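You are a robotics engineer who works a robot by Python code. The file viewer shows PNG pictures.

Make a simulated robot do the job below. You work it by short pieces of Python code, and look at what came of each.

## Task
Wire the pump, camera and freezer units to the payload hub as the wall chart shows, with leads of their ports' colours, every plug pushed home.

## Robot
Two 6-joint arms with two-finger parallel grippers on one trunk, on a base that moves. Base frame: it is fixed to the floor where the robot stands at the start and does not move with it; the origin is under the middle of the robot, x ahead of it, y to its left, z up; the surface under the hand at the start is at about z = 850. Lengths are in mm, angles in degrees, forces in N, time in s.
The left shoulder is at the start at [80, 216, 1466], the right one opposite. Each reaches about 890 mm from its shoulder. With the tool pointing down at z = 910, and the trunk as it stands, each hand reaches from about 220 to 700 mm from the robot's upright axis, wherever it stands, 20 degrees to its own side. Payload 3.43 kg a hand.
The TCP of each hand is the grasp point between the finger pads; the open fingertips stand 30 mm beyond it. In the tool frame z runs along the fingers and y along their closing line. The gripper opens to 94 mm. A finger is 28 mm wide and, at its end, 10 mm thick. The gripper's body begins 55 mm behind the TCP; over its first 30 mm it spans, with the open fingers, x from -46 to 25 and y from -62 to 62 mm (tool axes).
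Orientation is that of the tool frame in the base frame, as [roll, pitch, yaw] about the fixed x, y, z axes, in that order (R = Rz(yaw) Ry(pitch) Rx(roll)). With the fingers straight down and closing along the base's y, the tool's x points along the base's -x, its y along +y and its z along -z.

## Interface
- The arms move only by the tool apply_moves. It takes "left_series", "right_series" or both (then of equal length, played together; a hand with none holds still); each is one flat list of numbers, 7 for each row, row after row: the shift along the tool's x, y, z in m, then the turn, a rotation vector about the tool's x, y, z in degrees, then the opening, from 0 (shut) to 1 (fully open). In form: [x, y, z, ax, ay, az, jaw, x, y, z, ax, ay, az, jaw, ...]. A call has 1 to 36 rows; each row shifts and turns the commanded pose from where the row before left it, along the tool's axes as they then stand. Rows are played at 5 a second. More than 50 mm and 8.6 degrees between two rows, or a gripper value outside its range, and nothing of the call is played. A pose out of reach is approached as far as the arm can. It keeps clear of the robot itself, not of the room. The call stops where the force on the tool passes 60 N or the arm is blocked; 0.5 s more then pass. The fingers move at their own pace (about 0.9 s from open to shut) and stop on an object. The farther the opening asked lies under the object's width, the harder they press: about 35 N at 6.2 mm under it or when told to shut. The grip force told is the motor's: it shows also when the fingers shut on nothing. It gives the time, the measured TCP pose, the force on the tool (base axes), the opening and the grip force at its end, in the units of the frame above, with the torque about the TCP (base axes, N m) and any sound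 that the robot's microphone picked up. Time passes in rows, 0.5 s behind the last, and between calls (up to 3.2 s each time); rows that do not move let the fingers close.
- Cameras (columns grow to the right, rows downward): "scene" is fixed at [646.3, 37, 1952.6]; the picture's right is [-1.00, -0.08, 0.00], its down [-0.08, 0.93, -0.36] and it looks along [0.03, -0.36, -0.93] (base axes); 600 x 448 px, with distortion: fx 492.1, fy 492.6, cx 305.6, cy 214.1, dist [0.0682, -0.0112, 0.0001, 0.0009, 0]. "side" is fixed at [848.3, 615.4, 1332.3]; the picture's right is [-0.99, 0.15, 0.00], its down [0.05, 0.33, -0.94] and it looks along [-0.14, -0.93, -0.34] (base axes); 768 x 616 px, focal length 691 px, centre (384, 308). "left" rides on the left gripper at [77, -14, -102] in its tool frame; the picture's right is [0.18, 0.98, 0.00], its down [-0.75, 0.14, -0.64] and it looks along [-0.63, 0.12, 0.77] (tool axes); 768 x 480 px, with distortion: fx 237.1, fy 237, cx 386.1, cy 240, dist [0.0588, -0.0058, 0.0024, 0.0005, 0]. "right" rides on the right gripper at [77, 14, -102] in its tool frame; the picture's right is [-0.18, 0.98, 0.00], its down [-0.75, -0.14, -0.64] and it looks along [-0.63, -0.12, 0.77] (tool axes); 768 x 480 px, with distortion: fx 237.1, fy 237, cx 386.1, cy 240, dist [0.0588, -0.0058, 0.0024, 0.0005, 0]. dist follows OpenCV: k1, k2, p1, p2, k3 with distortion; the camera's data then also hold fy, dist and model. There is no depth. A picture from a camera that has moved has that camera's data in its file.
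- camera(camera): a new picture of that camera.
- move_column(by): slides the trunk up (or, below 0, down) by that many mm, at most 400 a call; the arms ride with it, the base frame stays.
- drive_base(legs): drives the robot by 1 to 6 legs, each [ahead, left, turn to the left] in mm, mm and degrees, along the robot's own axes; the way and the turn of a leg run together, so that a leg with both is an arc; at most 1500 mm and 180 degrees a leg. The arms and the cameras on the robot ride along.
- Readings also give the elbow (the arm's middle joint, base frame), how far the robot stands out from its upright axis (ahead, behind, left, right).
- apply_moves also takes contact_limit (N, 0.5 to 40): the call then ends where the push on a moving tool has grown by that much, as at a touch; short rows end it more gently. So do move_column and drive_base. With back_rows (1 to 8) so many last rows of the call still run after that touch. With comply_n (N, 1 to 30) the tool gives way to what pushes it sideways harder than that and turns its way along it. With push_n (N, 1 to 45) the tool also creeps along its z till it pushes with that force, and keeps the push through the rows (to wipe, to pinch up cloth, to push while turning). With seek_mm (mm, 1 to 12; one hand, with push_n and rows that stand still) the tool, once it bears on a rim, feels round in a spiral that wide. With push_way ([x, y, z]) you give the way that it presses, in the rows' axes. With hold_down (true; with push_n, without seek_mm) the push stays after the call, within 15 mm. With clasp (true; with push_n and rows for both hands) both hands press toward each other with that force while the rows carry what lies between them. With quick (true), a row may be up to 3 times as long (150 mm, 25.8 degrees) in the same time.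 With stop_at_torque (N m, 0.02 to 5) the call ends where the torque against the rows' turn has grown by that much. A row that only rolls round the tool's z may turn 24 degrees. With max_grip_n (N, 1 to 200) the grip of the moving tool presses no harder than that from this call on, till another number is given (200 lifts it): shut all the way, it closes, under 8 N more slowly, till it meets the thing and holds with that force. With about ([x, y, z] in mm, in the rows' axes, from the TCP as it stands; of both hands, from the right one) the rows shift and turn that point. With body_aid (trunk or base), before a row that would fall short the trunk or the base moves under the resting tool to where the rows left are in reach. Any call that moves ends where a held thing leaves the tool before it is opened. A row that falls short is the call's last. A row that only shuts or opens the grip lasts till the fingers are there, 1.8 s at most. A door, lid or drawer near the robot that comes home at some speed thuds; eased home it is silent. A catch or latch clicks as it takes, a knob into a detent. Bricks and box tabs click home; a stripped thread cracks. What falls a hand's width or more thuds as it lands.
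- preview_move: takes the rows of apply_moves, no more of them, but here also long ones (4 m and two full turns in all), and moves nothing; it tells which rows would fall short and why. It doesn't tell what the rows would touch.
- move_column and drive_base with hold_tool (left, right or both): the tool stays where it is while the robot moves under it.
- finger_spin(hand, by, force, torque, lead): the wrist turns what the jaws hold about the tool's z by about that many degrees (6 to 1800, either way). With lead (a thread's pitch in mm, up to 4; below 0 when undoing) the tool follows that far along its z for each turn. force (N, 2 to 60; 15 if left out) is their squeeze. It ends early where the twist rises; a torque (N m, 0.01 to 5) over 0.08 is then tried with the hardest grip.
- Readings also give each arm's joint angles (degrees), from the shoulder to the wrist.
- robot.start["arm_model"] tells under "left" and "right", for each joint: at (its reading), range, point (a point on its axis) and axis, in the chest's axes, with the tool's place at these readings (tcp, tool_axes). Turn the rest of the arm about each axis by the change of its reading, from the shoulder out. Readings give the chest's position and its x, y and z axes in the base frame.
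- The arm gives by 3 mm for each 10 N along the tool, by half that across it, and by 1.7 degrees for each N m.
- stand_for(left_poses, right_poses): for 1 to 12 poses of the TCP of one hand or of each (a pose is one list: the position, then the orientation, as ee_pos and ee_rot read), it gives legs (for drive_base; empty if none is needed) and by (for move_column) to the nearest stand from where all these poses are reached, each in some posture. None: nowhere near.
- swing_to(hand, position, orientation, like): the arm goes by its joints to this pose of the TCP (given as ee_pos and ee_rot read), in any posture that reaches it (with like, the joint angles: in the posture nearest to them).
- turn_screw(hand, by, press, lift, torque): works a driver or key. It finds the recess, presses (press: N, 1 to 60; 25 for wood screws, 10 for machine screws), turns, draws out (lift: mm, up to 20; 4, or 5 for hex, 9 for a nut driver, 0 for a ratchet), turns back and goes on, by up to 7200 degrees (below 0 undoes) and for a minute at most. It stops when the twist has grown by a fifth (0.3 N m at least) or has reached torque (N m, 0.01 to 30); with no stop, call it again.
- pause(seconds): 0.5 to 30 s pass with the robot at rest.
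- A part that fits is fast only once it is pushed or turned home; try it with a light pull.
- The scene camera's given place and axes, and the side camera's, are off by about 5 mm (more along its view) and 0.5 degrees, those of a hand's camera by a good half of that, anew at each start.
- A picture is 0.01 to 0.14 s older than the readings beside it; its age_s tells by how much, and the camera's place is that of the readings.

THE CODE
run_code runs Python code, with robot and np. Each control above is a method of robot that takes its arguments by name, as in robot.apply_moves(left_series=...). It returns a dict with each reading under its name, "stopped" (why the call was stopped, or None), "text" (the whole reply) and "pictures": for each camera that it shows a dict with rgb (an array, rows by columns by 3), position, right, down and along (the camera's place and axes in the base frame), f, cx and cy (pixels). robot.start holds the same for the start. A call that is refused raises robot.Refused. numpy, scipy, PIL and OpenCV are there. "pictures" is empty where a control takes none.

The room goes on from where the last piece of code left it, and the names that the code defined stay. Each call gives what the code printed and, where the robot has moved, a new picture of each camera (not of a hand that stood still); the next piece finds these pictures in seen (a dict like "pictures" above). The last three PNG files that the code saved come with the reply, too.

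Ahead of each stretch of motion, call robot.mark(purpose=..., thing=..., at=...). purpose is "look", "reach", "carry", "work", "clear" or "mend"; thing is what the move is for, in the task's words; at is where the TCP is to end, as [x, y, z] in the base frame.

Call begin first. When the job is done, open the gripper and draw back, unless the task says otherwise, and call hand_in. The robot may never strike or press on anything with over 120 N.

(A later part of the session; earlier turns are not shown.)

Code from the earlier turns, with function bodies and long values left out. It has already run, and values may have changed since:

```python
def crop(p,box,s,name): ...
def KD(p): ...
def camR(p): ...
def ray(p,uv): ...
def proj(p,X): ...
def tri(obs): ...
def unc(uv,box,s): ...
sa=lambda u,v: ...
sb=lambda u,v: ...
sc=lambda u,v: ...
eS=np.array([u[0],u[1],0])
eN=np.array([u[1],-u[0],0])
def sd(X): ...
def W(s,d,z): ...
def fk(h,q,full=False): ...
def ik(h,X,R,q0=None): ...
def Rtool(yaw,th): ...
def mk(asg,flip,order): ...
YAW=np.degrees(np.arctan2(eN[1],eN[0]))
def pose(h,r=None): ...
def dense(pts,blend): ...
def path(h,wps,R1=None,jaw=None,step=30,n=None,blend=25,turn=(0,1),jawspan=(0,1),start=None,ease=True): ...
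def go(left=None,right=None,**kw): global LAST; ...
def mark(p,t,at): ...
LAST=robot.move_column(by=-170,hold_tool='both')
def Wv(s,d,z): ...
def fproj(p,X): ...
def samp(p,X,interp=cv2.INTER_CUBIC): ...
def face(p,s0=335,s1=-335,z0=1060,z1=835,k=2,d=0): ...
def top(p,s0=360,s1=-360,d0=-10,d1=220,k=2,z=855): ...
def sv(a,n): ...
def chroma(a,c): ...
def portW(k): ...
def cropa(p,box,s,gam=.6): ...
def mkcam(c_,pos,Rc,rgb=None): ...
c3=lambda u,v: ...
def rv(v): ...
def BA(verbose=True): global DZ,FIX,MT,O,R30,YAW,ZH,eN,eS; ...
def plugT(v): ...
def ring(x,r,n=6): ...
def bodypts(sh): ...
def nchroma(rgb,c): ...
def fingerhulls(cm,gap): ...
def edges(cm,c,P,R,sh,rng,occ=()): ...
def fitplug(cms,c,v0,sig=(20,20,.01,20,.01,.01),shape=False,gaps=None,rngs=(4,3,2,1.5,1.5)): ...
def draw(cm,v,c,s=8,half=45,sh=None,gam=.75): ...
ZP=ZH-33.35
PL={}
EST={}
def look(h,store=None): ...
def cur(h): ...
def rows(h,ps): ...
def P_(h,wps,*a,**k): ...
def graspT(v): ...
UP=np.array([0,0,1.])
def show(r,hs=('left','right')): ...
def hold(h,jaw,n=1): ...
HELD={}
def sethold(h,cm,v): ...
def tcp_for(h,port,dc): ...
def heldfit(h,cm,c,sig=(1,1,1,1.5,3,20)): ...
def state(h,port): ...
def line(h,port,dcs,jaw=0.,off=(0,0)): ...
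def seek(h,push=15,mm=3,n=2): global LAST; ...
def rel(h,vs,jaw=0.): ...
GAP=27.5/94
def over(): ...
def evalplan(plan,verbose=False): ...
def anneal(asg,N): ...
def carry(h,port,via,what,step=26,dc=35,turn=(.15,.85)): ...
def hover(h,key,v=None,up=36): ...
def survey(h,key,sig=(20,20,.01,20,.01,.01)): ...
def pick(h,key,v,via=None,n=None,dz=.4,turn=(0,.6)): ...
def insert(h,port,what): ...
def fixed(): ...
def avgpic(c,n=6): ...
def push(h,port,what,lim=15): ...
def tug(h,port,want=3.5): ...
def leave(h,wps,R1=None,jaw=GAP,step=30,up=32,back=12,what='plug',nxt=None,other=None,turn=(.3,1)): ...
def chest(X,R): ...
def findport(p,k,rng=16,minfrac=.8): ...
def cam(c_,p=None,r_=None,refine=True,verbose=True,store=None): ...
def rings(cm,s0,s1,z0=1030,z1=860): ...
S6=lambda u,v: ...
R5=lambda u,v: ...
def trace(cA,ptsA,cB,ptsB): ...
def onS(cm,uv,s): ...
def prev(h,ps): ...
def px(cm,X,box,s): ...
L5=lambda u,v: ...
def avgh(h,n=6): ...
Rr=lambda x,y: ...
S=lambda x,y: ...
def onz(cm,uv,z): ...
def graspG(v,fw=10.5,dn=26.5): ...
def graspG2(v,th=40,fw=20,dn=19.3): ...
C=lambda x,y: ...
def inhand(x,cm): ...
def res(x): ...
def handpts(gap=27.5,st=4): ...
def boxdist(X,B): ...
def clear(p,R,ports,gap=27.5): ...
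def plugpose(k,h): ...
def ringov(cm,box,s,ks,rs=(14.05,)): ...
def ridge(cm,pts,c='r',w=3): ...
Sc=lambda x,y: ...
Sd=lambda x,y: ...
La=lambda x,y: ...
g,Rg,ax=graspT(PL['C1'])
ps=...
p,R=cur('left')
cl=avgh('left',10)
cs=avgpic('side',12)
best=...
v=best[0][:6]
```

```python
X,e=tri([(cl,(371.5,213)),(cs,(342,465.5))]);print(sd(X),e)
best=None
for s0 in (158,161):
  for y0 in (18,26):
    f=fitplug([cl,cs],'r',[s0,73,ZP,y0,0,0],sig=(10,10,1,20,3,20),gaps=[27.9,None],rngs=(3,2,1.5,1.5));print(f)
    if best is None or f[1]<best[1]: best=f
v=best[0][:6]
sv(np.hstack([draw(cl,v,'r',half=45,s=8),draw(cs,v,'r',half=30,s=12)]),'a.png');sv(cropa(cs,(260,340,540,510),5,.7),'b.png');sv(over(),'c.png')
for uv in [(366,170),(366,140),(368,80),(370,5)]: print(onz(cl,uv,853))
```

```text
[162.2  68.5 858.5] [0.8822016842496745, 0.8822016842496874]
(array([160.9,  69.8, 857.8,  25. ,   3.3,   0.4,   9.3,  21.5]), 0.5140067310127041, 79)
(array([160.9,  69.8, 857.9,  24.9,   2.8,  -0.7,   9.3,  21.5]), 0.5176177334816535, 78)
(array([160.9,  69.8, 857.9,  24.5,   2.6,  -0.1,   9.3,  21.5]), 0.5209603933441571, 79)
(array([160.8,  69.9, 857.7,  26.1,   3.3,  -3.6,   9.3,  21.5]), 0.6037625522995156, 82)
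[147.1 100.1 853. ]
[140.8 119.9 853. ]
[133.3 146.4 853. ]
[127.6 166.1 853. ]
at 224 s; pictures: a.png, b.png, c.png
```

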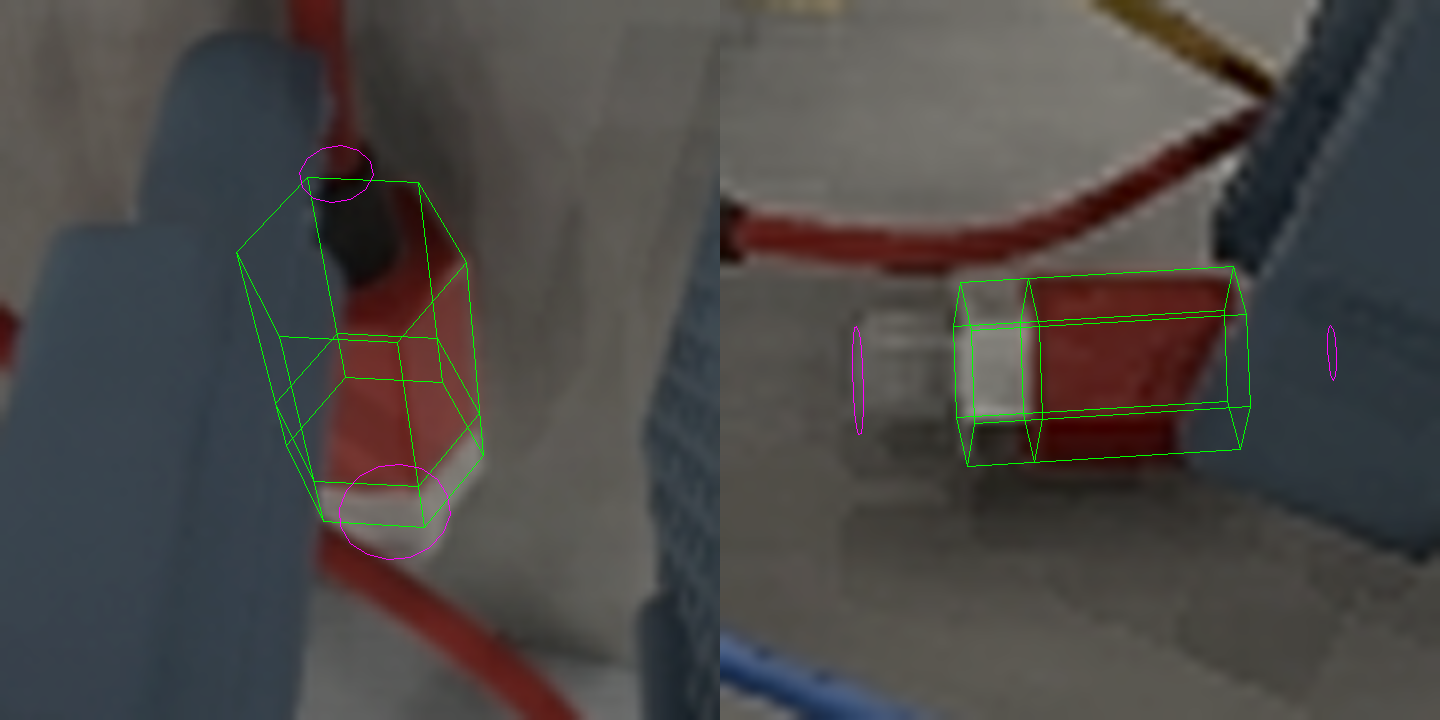

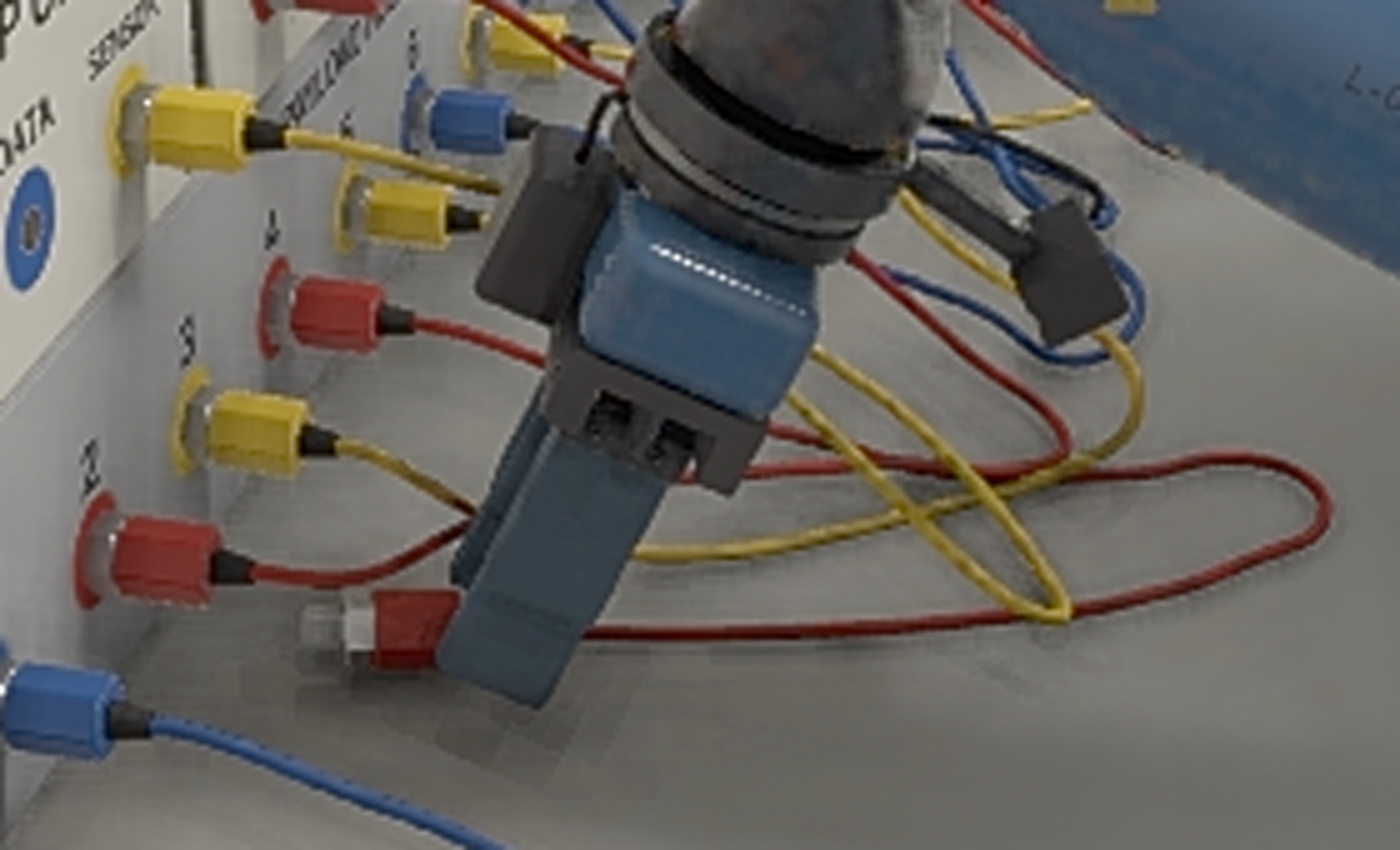

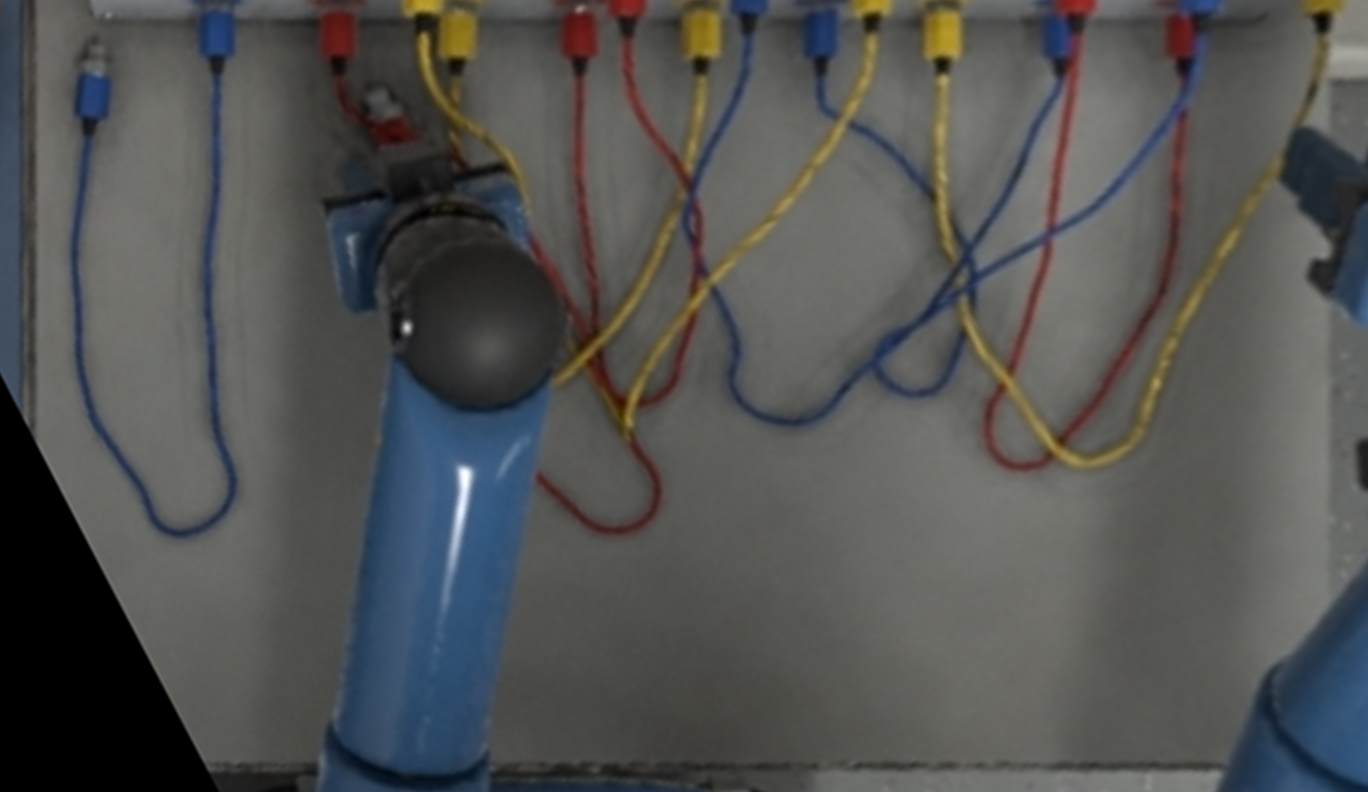

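```python
p,R=cur('left');Rq=Rtool(YAW+15,20);jw=GAP*35/27.5
mark('mend','red lead (pump power), draw plug into the open',W(202,140,885))
go(left=[(p+4*UP,R,GAP),(W(157,107,893.5),Rq,jw),(W(156,107,890),Rq,jw),(W(156,107,885),Rq,jw),(W(156,107,883.5),Rq,jw),(W(156,107,883.5),Rq,0.)])
cl=look('left');sv(cropa(cl,(260,60,560,300),4.5,.7),'a.png')
if 1.5<LAST['left_finger_gap']<7:
    Rq2=Rtool(YAW+20,25)
    go(left=P_('left',[W(168,124,886),W(202,142,886)],Rq2,0.,step=16))
    cl=look('left');cs=avgpic('side',8);sv(cropa(cs,(260,340,540,540),5,.7),'b.png');sv(over(),'c.png')
```

```text
t 226.0 stopped: None
  left sdz [158.2 107.1 885.4] rot(s,n,z) [ 4.9 -0.6 14.8] F(s,n,z) [-0.1 -1.2  3.3] gap 2.7 grip 35.2
left ports h5~ corr sdz [-1.4, 0.89, 0.15] rms 0.02
t 227.5 stopped: None
  left sdz [202.6 140.7 884. ] rot(s,n,z) [ 0.1 -0.  20. ] F(s,n,z) [-0.2 -0.1 -0.1] gap 2.7 grip 35.8
left ports h4~ corr sdz [-1.91, 0.47, 0.36] rms 0.03
at 228 s; pictures: scene, left, side, a.png, b.png, c.png
```

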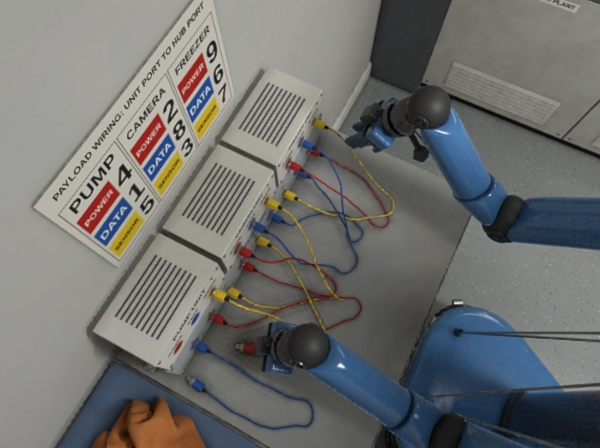

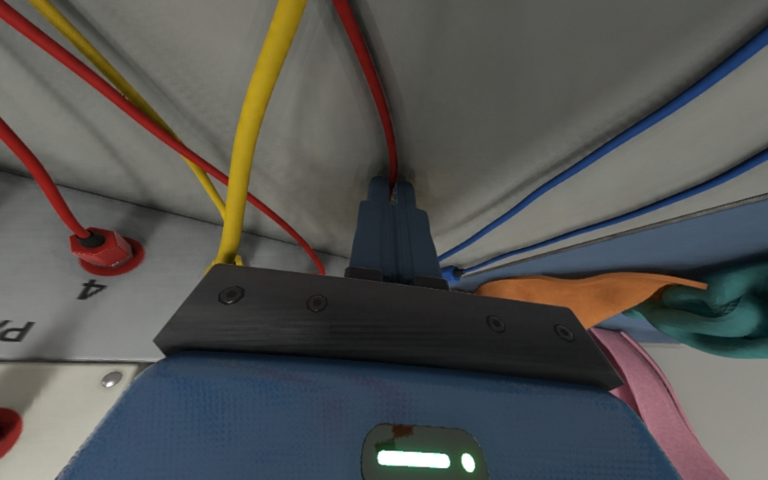

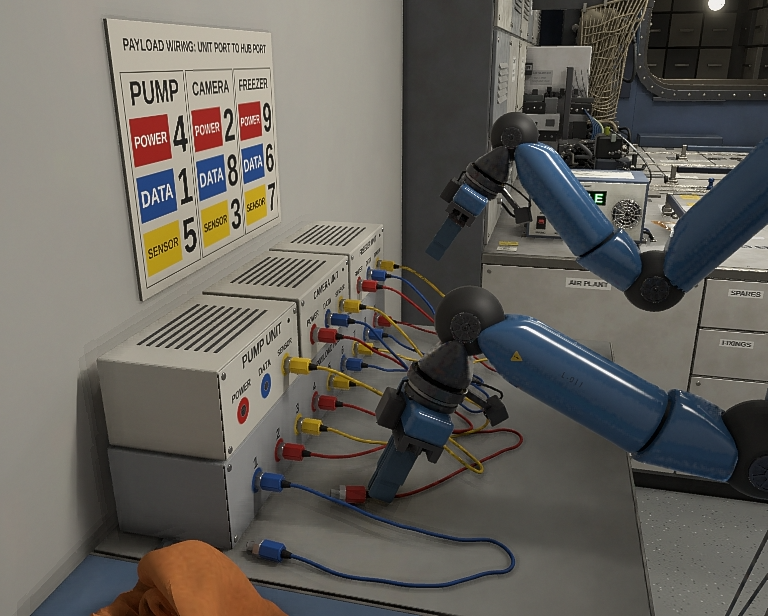

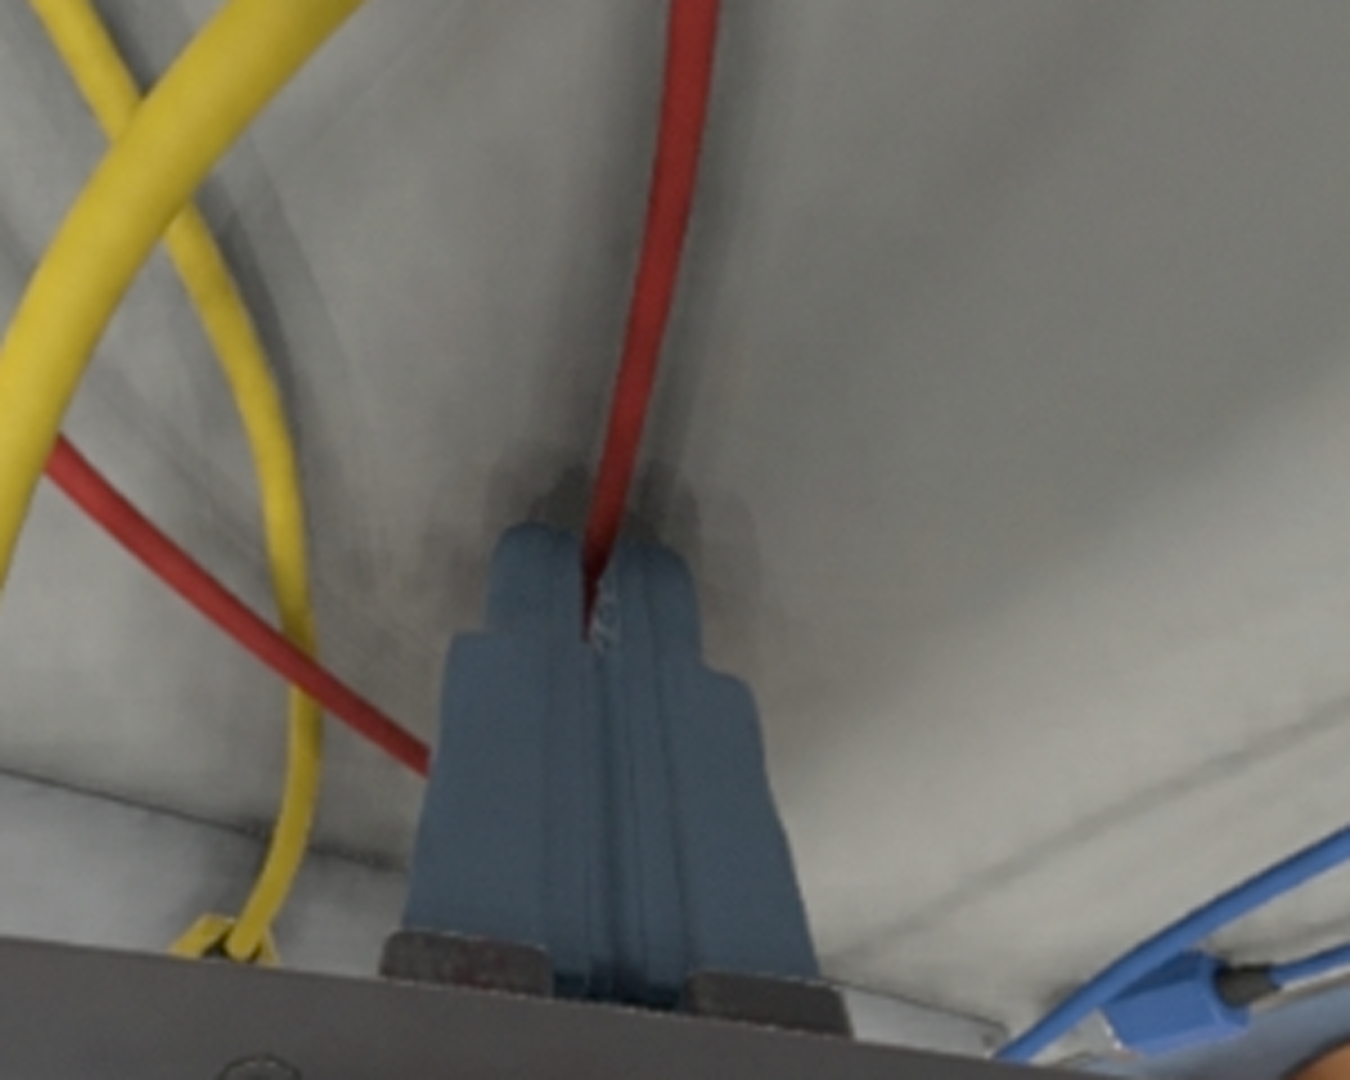

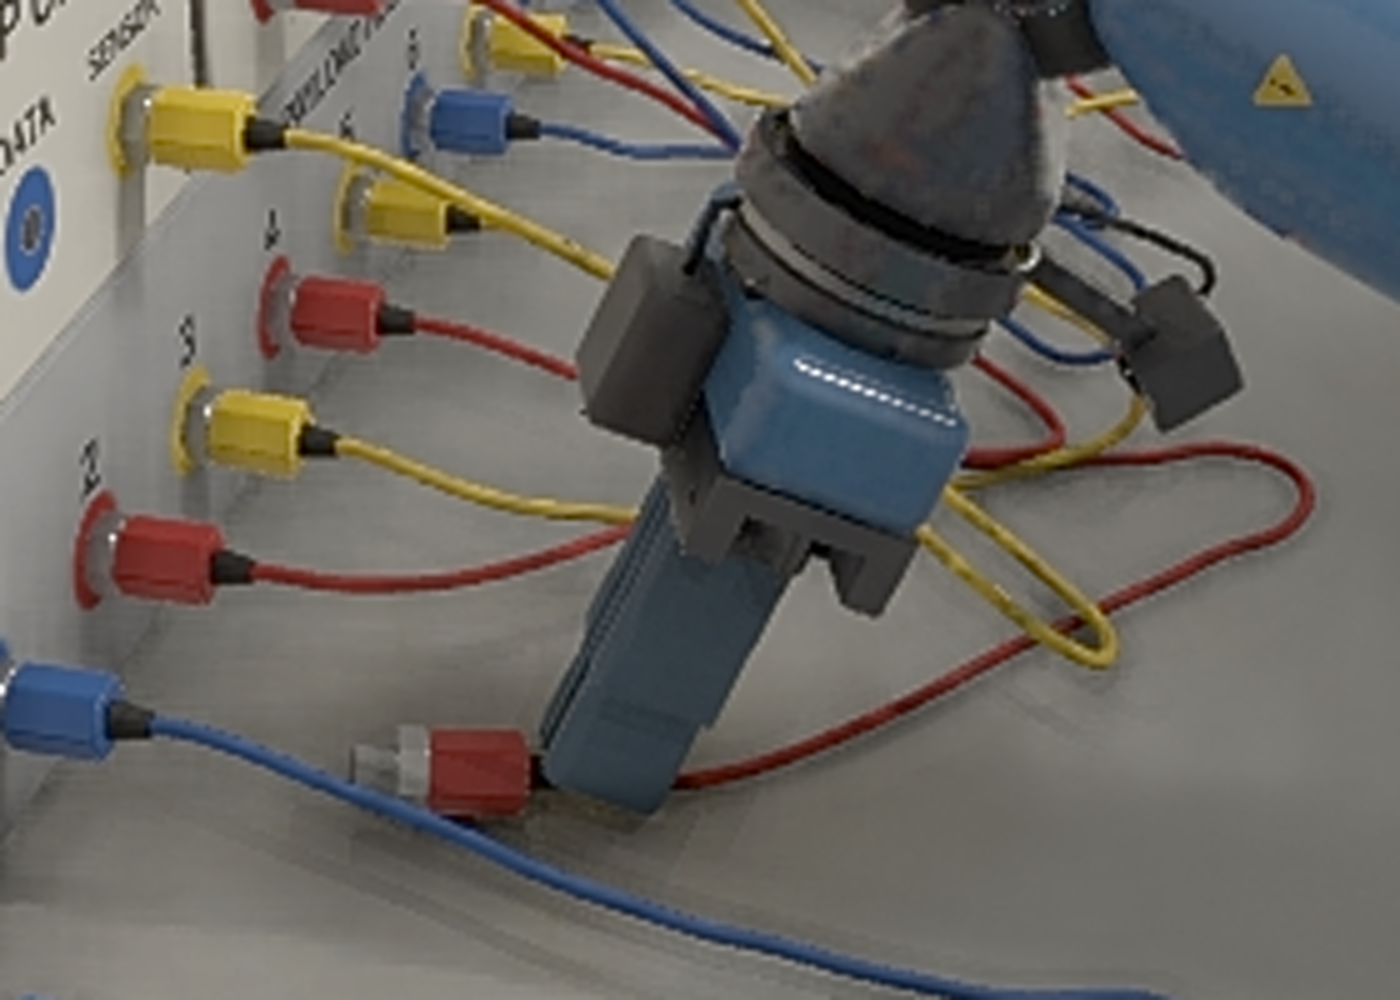

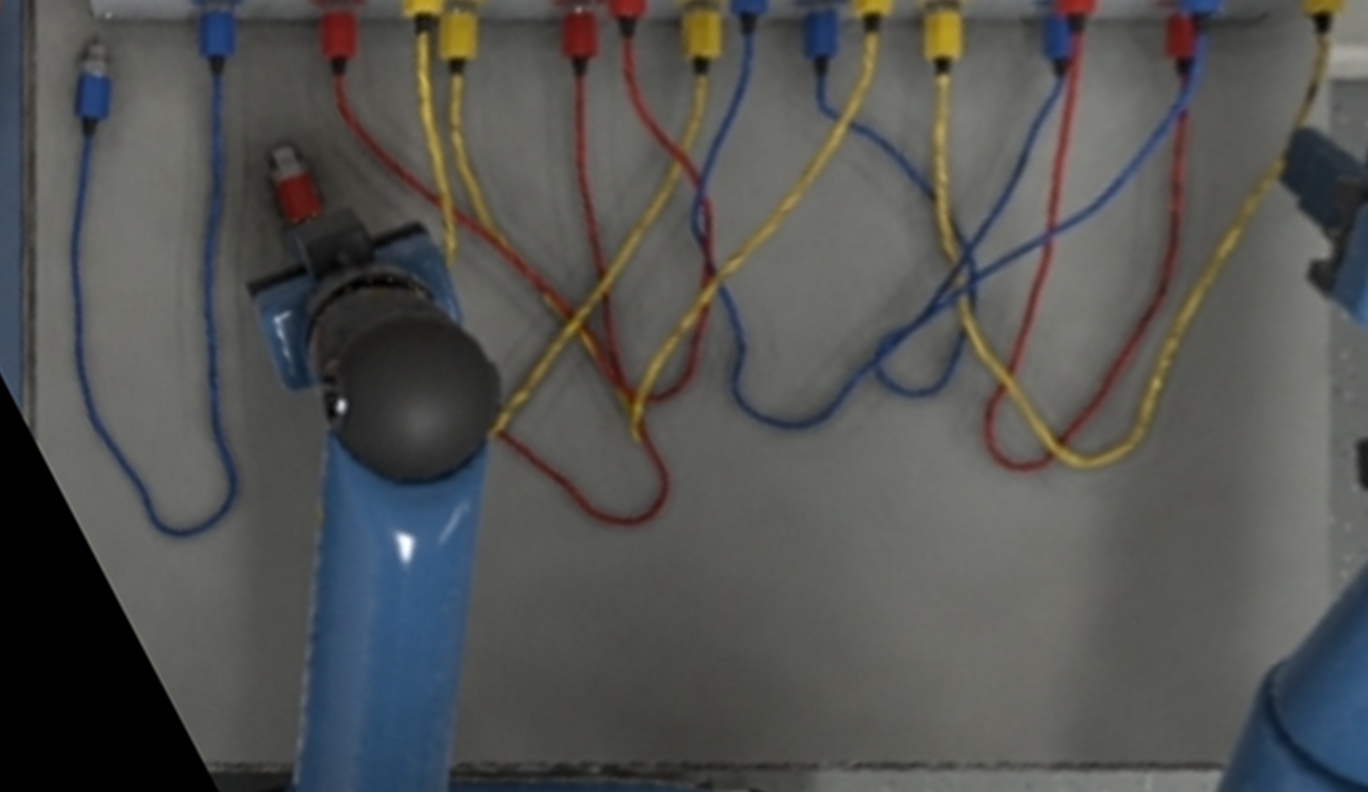

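```python
PL['C1']=np.array([216,99,ZP,21,0,0]);g,Rg,ax=graspT(PL['C1'])
mark('reach','red lead plug for pump power',g)
p,R=cur('left');go(left=[(p+.8*UP,R,GAP)])
cl=avgh('left');EST['left']=(LAST['time'],cl['tcp'],cl['R']);cs=avgpic('side',10);csc=avgpic('scene',10)
best=None
for y0 in (20,32):
    f=fitplug([cl,cs,csc],'r',[216,98,ZP,y0,0,0],gaps=[LAST['left_finger_gap'],None,None],sig=(10,10,.5,20,1,20),rngs=(5,4,3,2,1.5));print(f)
    if best is None or f[1]<best[1]: best=f
v=best[0][:6]
sv(np.hstack([draw(cl,v,'r',half=45,s=8),draw(cs,v,'r',half=30,s=12)]),'a.png');sv(over(),'b.png')
for uv in [(366,170),(366,140),(368,80),(370,5)]: pass
```

```text
t 228.4 stopped: None
  left sdz [201.8 139.9 885.7] rot(s,n,z) [ 0.2 -0.  20. ] F(s,n,z) [ 0.3 -0.4  0.1] gap 27.7 grip 0.0
left ports h4~ corr sdz [-1.31, 0.65, -0.51] rms 0.04
(array([216.6, 102.3, 857.3,  37. ,  -1. ,   4.3,   9.3,  21.5]), 0.6118514642085575, 132)
(array([216.6, 102.3, 857.3,  37. ,  -1. ,   4.1,   9.3,  21.5]), 0.6152113867819675, 131)
at 228 s; pictures: scene, left, side, a.png, b.png
```

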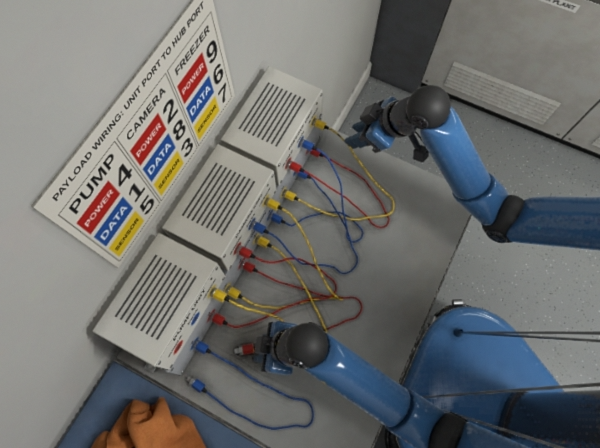

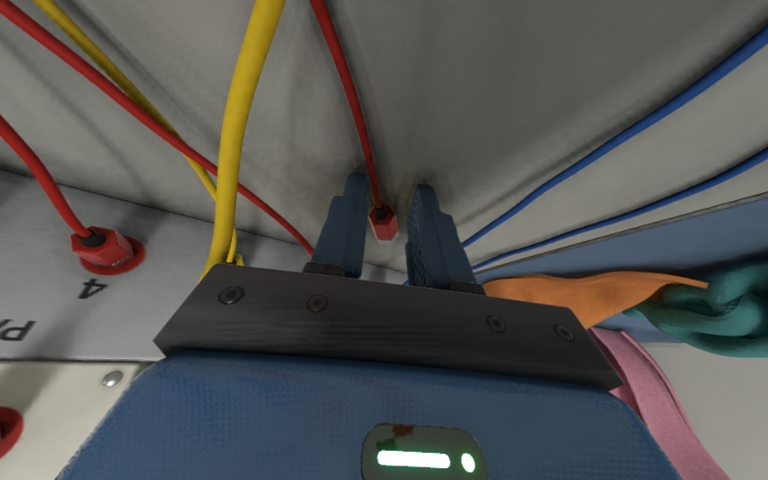

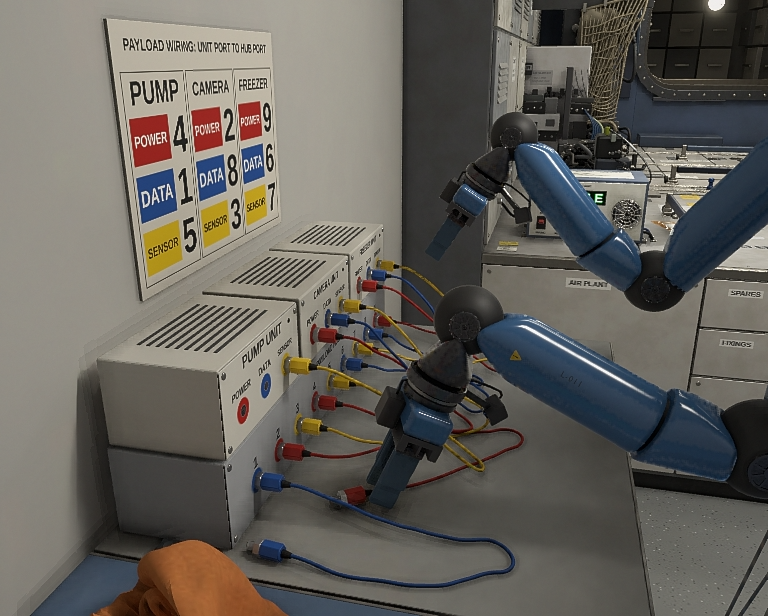

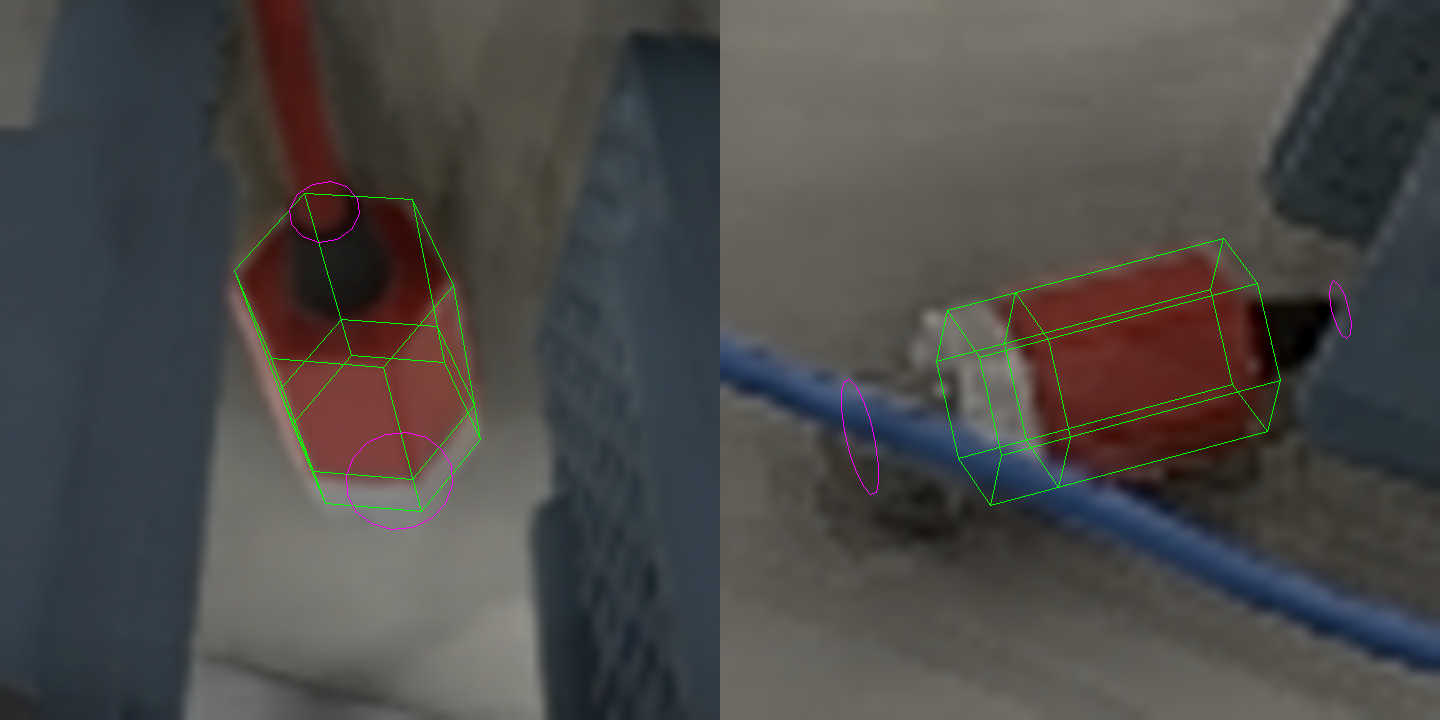

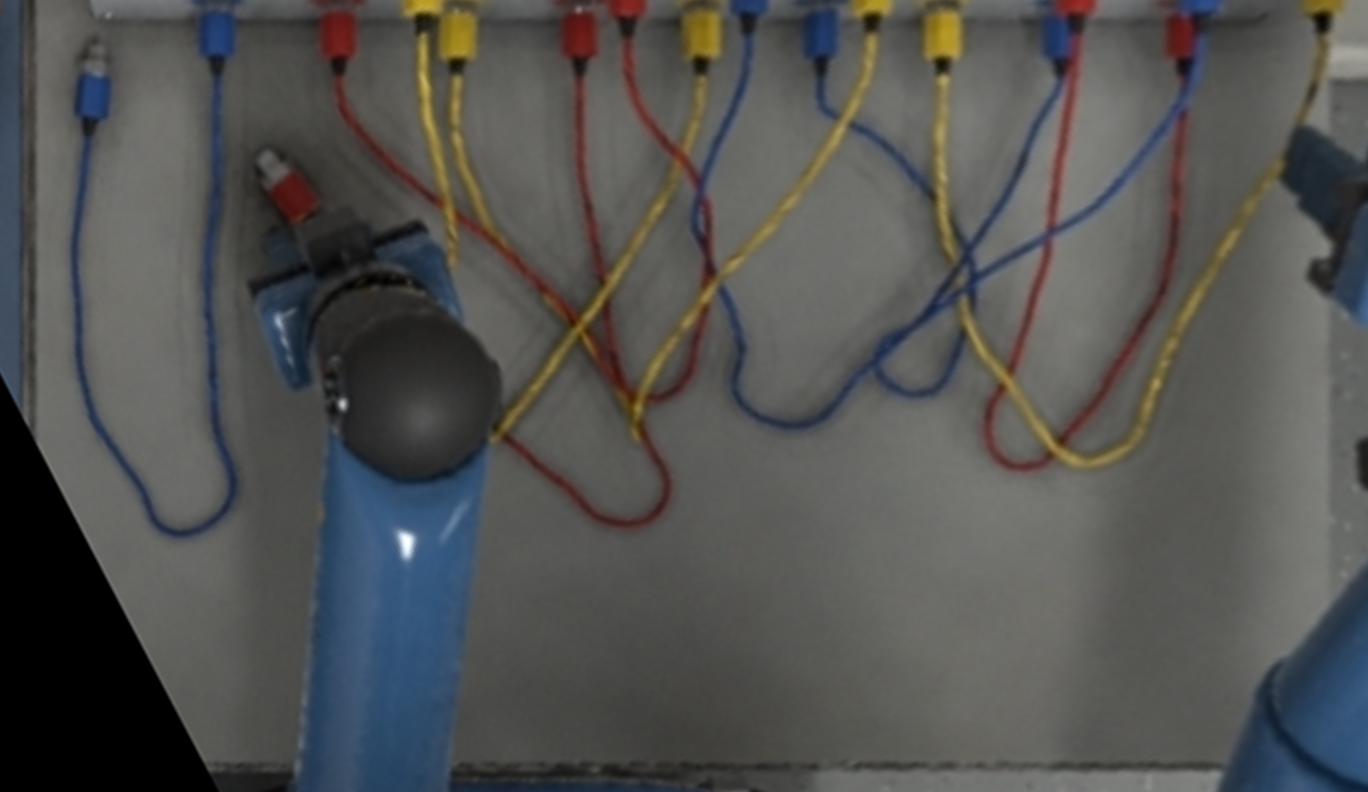

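```python
v=np.array([216.4,101.3,ZP,33,0,0]);PL['C1']=v;g,Rg,ax=graspT(v)
go(left=P_('left',[g-24*ax+3.5*UP,g-13*ax+2.5*UP],Rg,GAP,n=4,blend=6,turn=(0,.8)))
cl=avgh('left');EST['left']=(LAST['time'],cl['tcp'],cl['R']);cs=avgpic('side',10)
f=fitplug([cl],'r',v,gaps=[LAST['left_finger_gap']],sig=(10,10,.01,20,.01,5),rngs=(4,3,2,1.5));print(f,sd(cl['tcp']));v=f[0][:6]
sv(np.hstack([draw(cl,v,'r',half=45,s=8),draw(cs,v,'r',half=30,s=12)]),'a.png')
```

```text
t 229.5 stopped: None
  left sdz [204.  119.5 883.9] rot(s,n,z) [-0.2  0.1 33.1] F(s,n,z) [-0.2 -0.3 -0.9] gap 27.7 grip 0.0
left ports h3~ corr sdz [-1.14, -0.13, 0.3] rms 0.04
(array([217.2,  99.5, 856.3,  36.6,   0. ,  -8.2,   9.3,  21.5]), 0.45531222357094775, 70) [202.9 119.4 884.2]
at 230 s; pictures: scene, left, side, a.png
```

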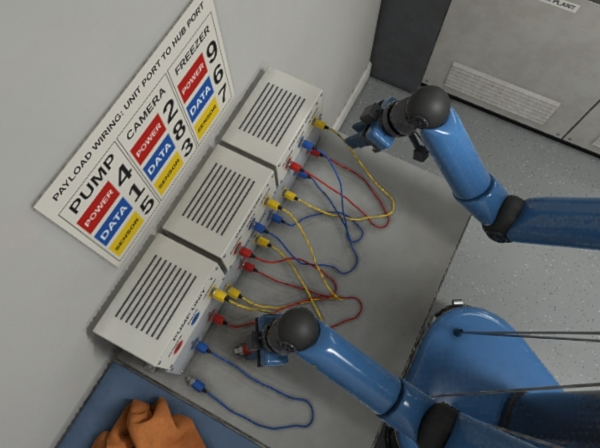

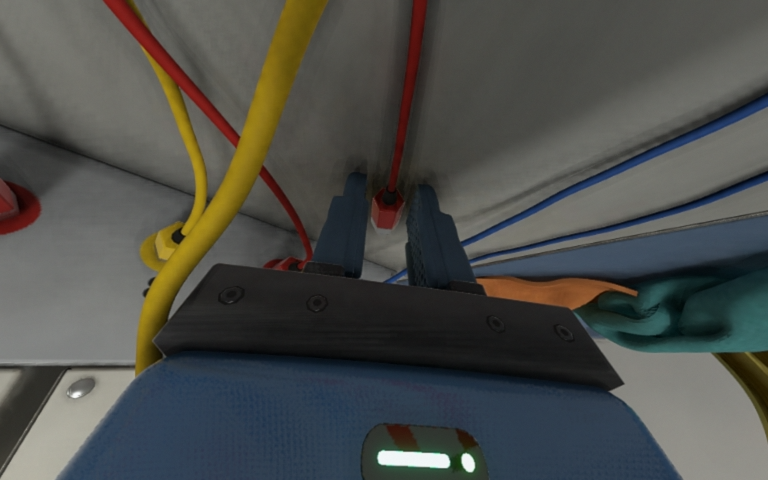

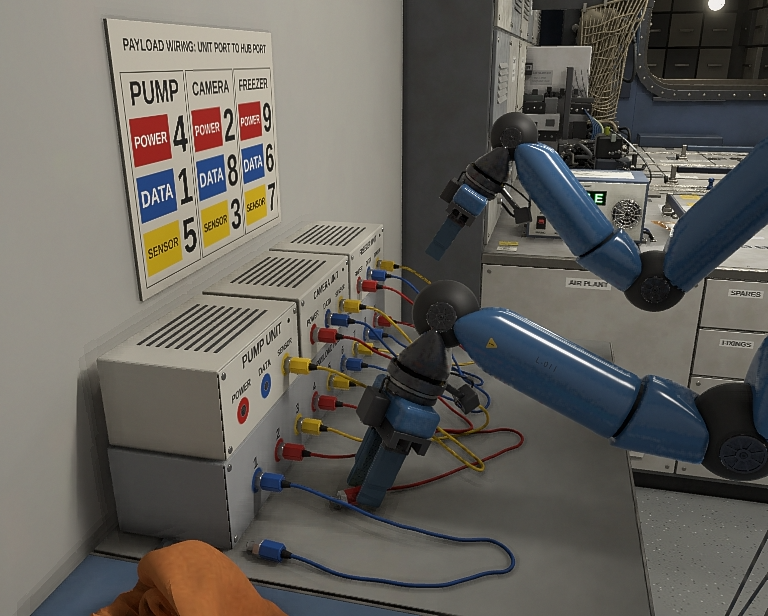

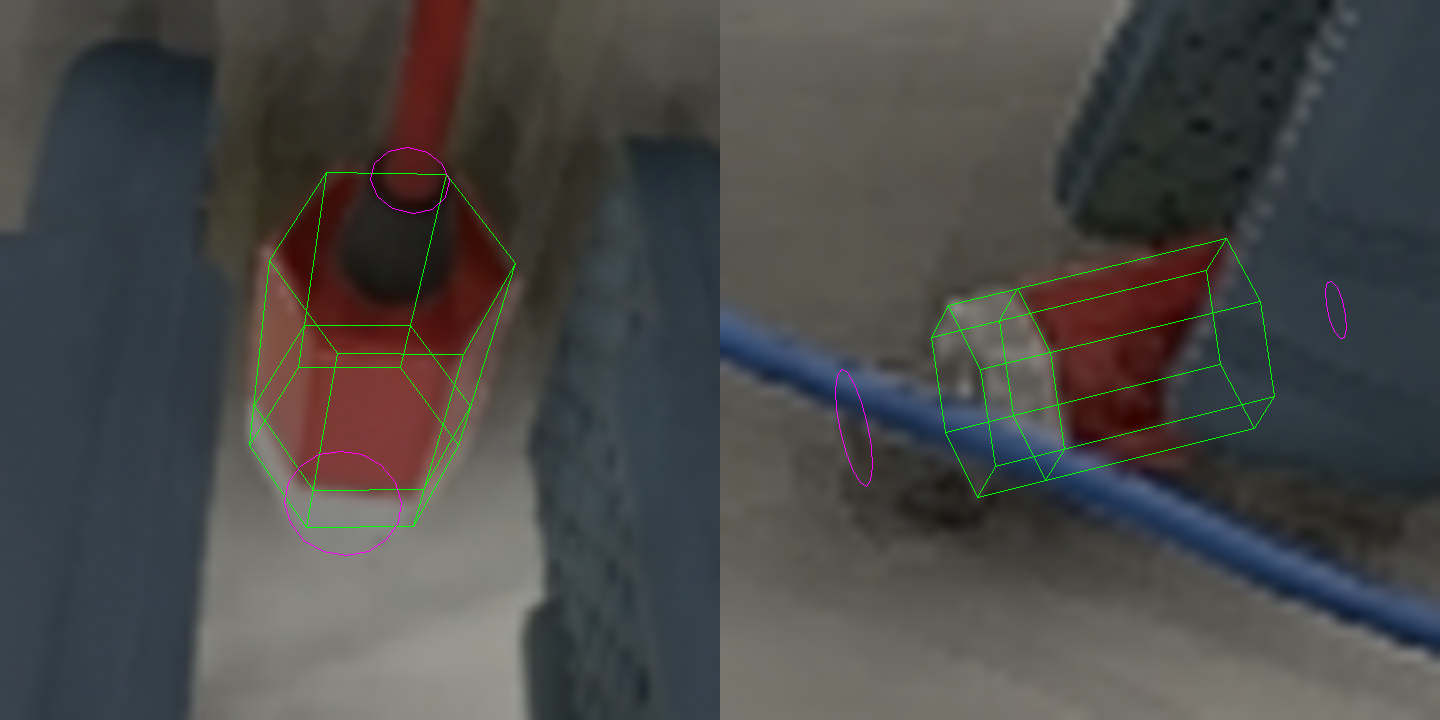

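```python
v=np.array([217.2,99.5,ZP,35,0,0]);g,Rg,ax=graspT(v)
cm=pick('left','C1',v,via=[g-7*ax+1*UP],n=3)
p,R=cur('left');ve=np.array([*sd(p+R@HELD['left']),35,0,0]);sv(draw(cm,ve,'r',half=45,s=8),'d.png')
assert 15<LAST['left_finger_gap']<19.5
cm,v0,v=carry('left','pP',[W(220,108,930),W(255,100,995),W(277,72,1014)],'red lead plug to pump power port')
cs=avgpic('side',8);sv(cropa(cs,(200,300,560,600),4,.7),'b.png');sv(over(),'c.png')
```

```text
t 230.9 stopped: None
  left sdz [214.  108.7 883.3] rot(s,n,z) [-0.2  0.1 34.9] F(s,n,z) [-0.4 -1.   0.9] gap 18.0 grip 35.1
left ports h3~ corr sdz [-2.3, -0.08, -0.43] rms 0.06
lateral offset before closing -0.7
in hand (s,n,z) [ -0.   10.5 -26.6]
t 233.4 stopped: None
  left sdz [ 280.9   44.4 1014.7] rot(s,n,z) [ 0.3 -0.   0. ] F(s,n,z) [ 0.7  0.7 -0.4] gap 18.0 grip 34.9
left ports h1~ h2~ h3~ h4~ pD pS~ corr sdz [-0.48, 0.96, -1.07] rms 0.08
expected [280.4  35.  987.    0.1  -0.3   0. ] fit [280.2  35.1 986.9  -3.5   2.2  -5.5] 0.34 34
port [280.   -0.  987.7]
at 233 s; pictures: scene, left, side, a.png, b.png, c.png
```

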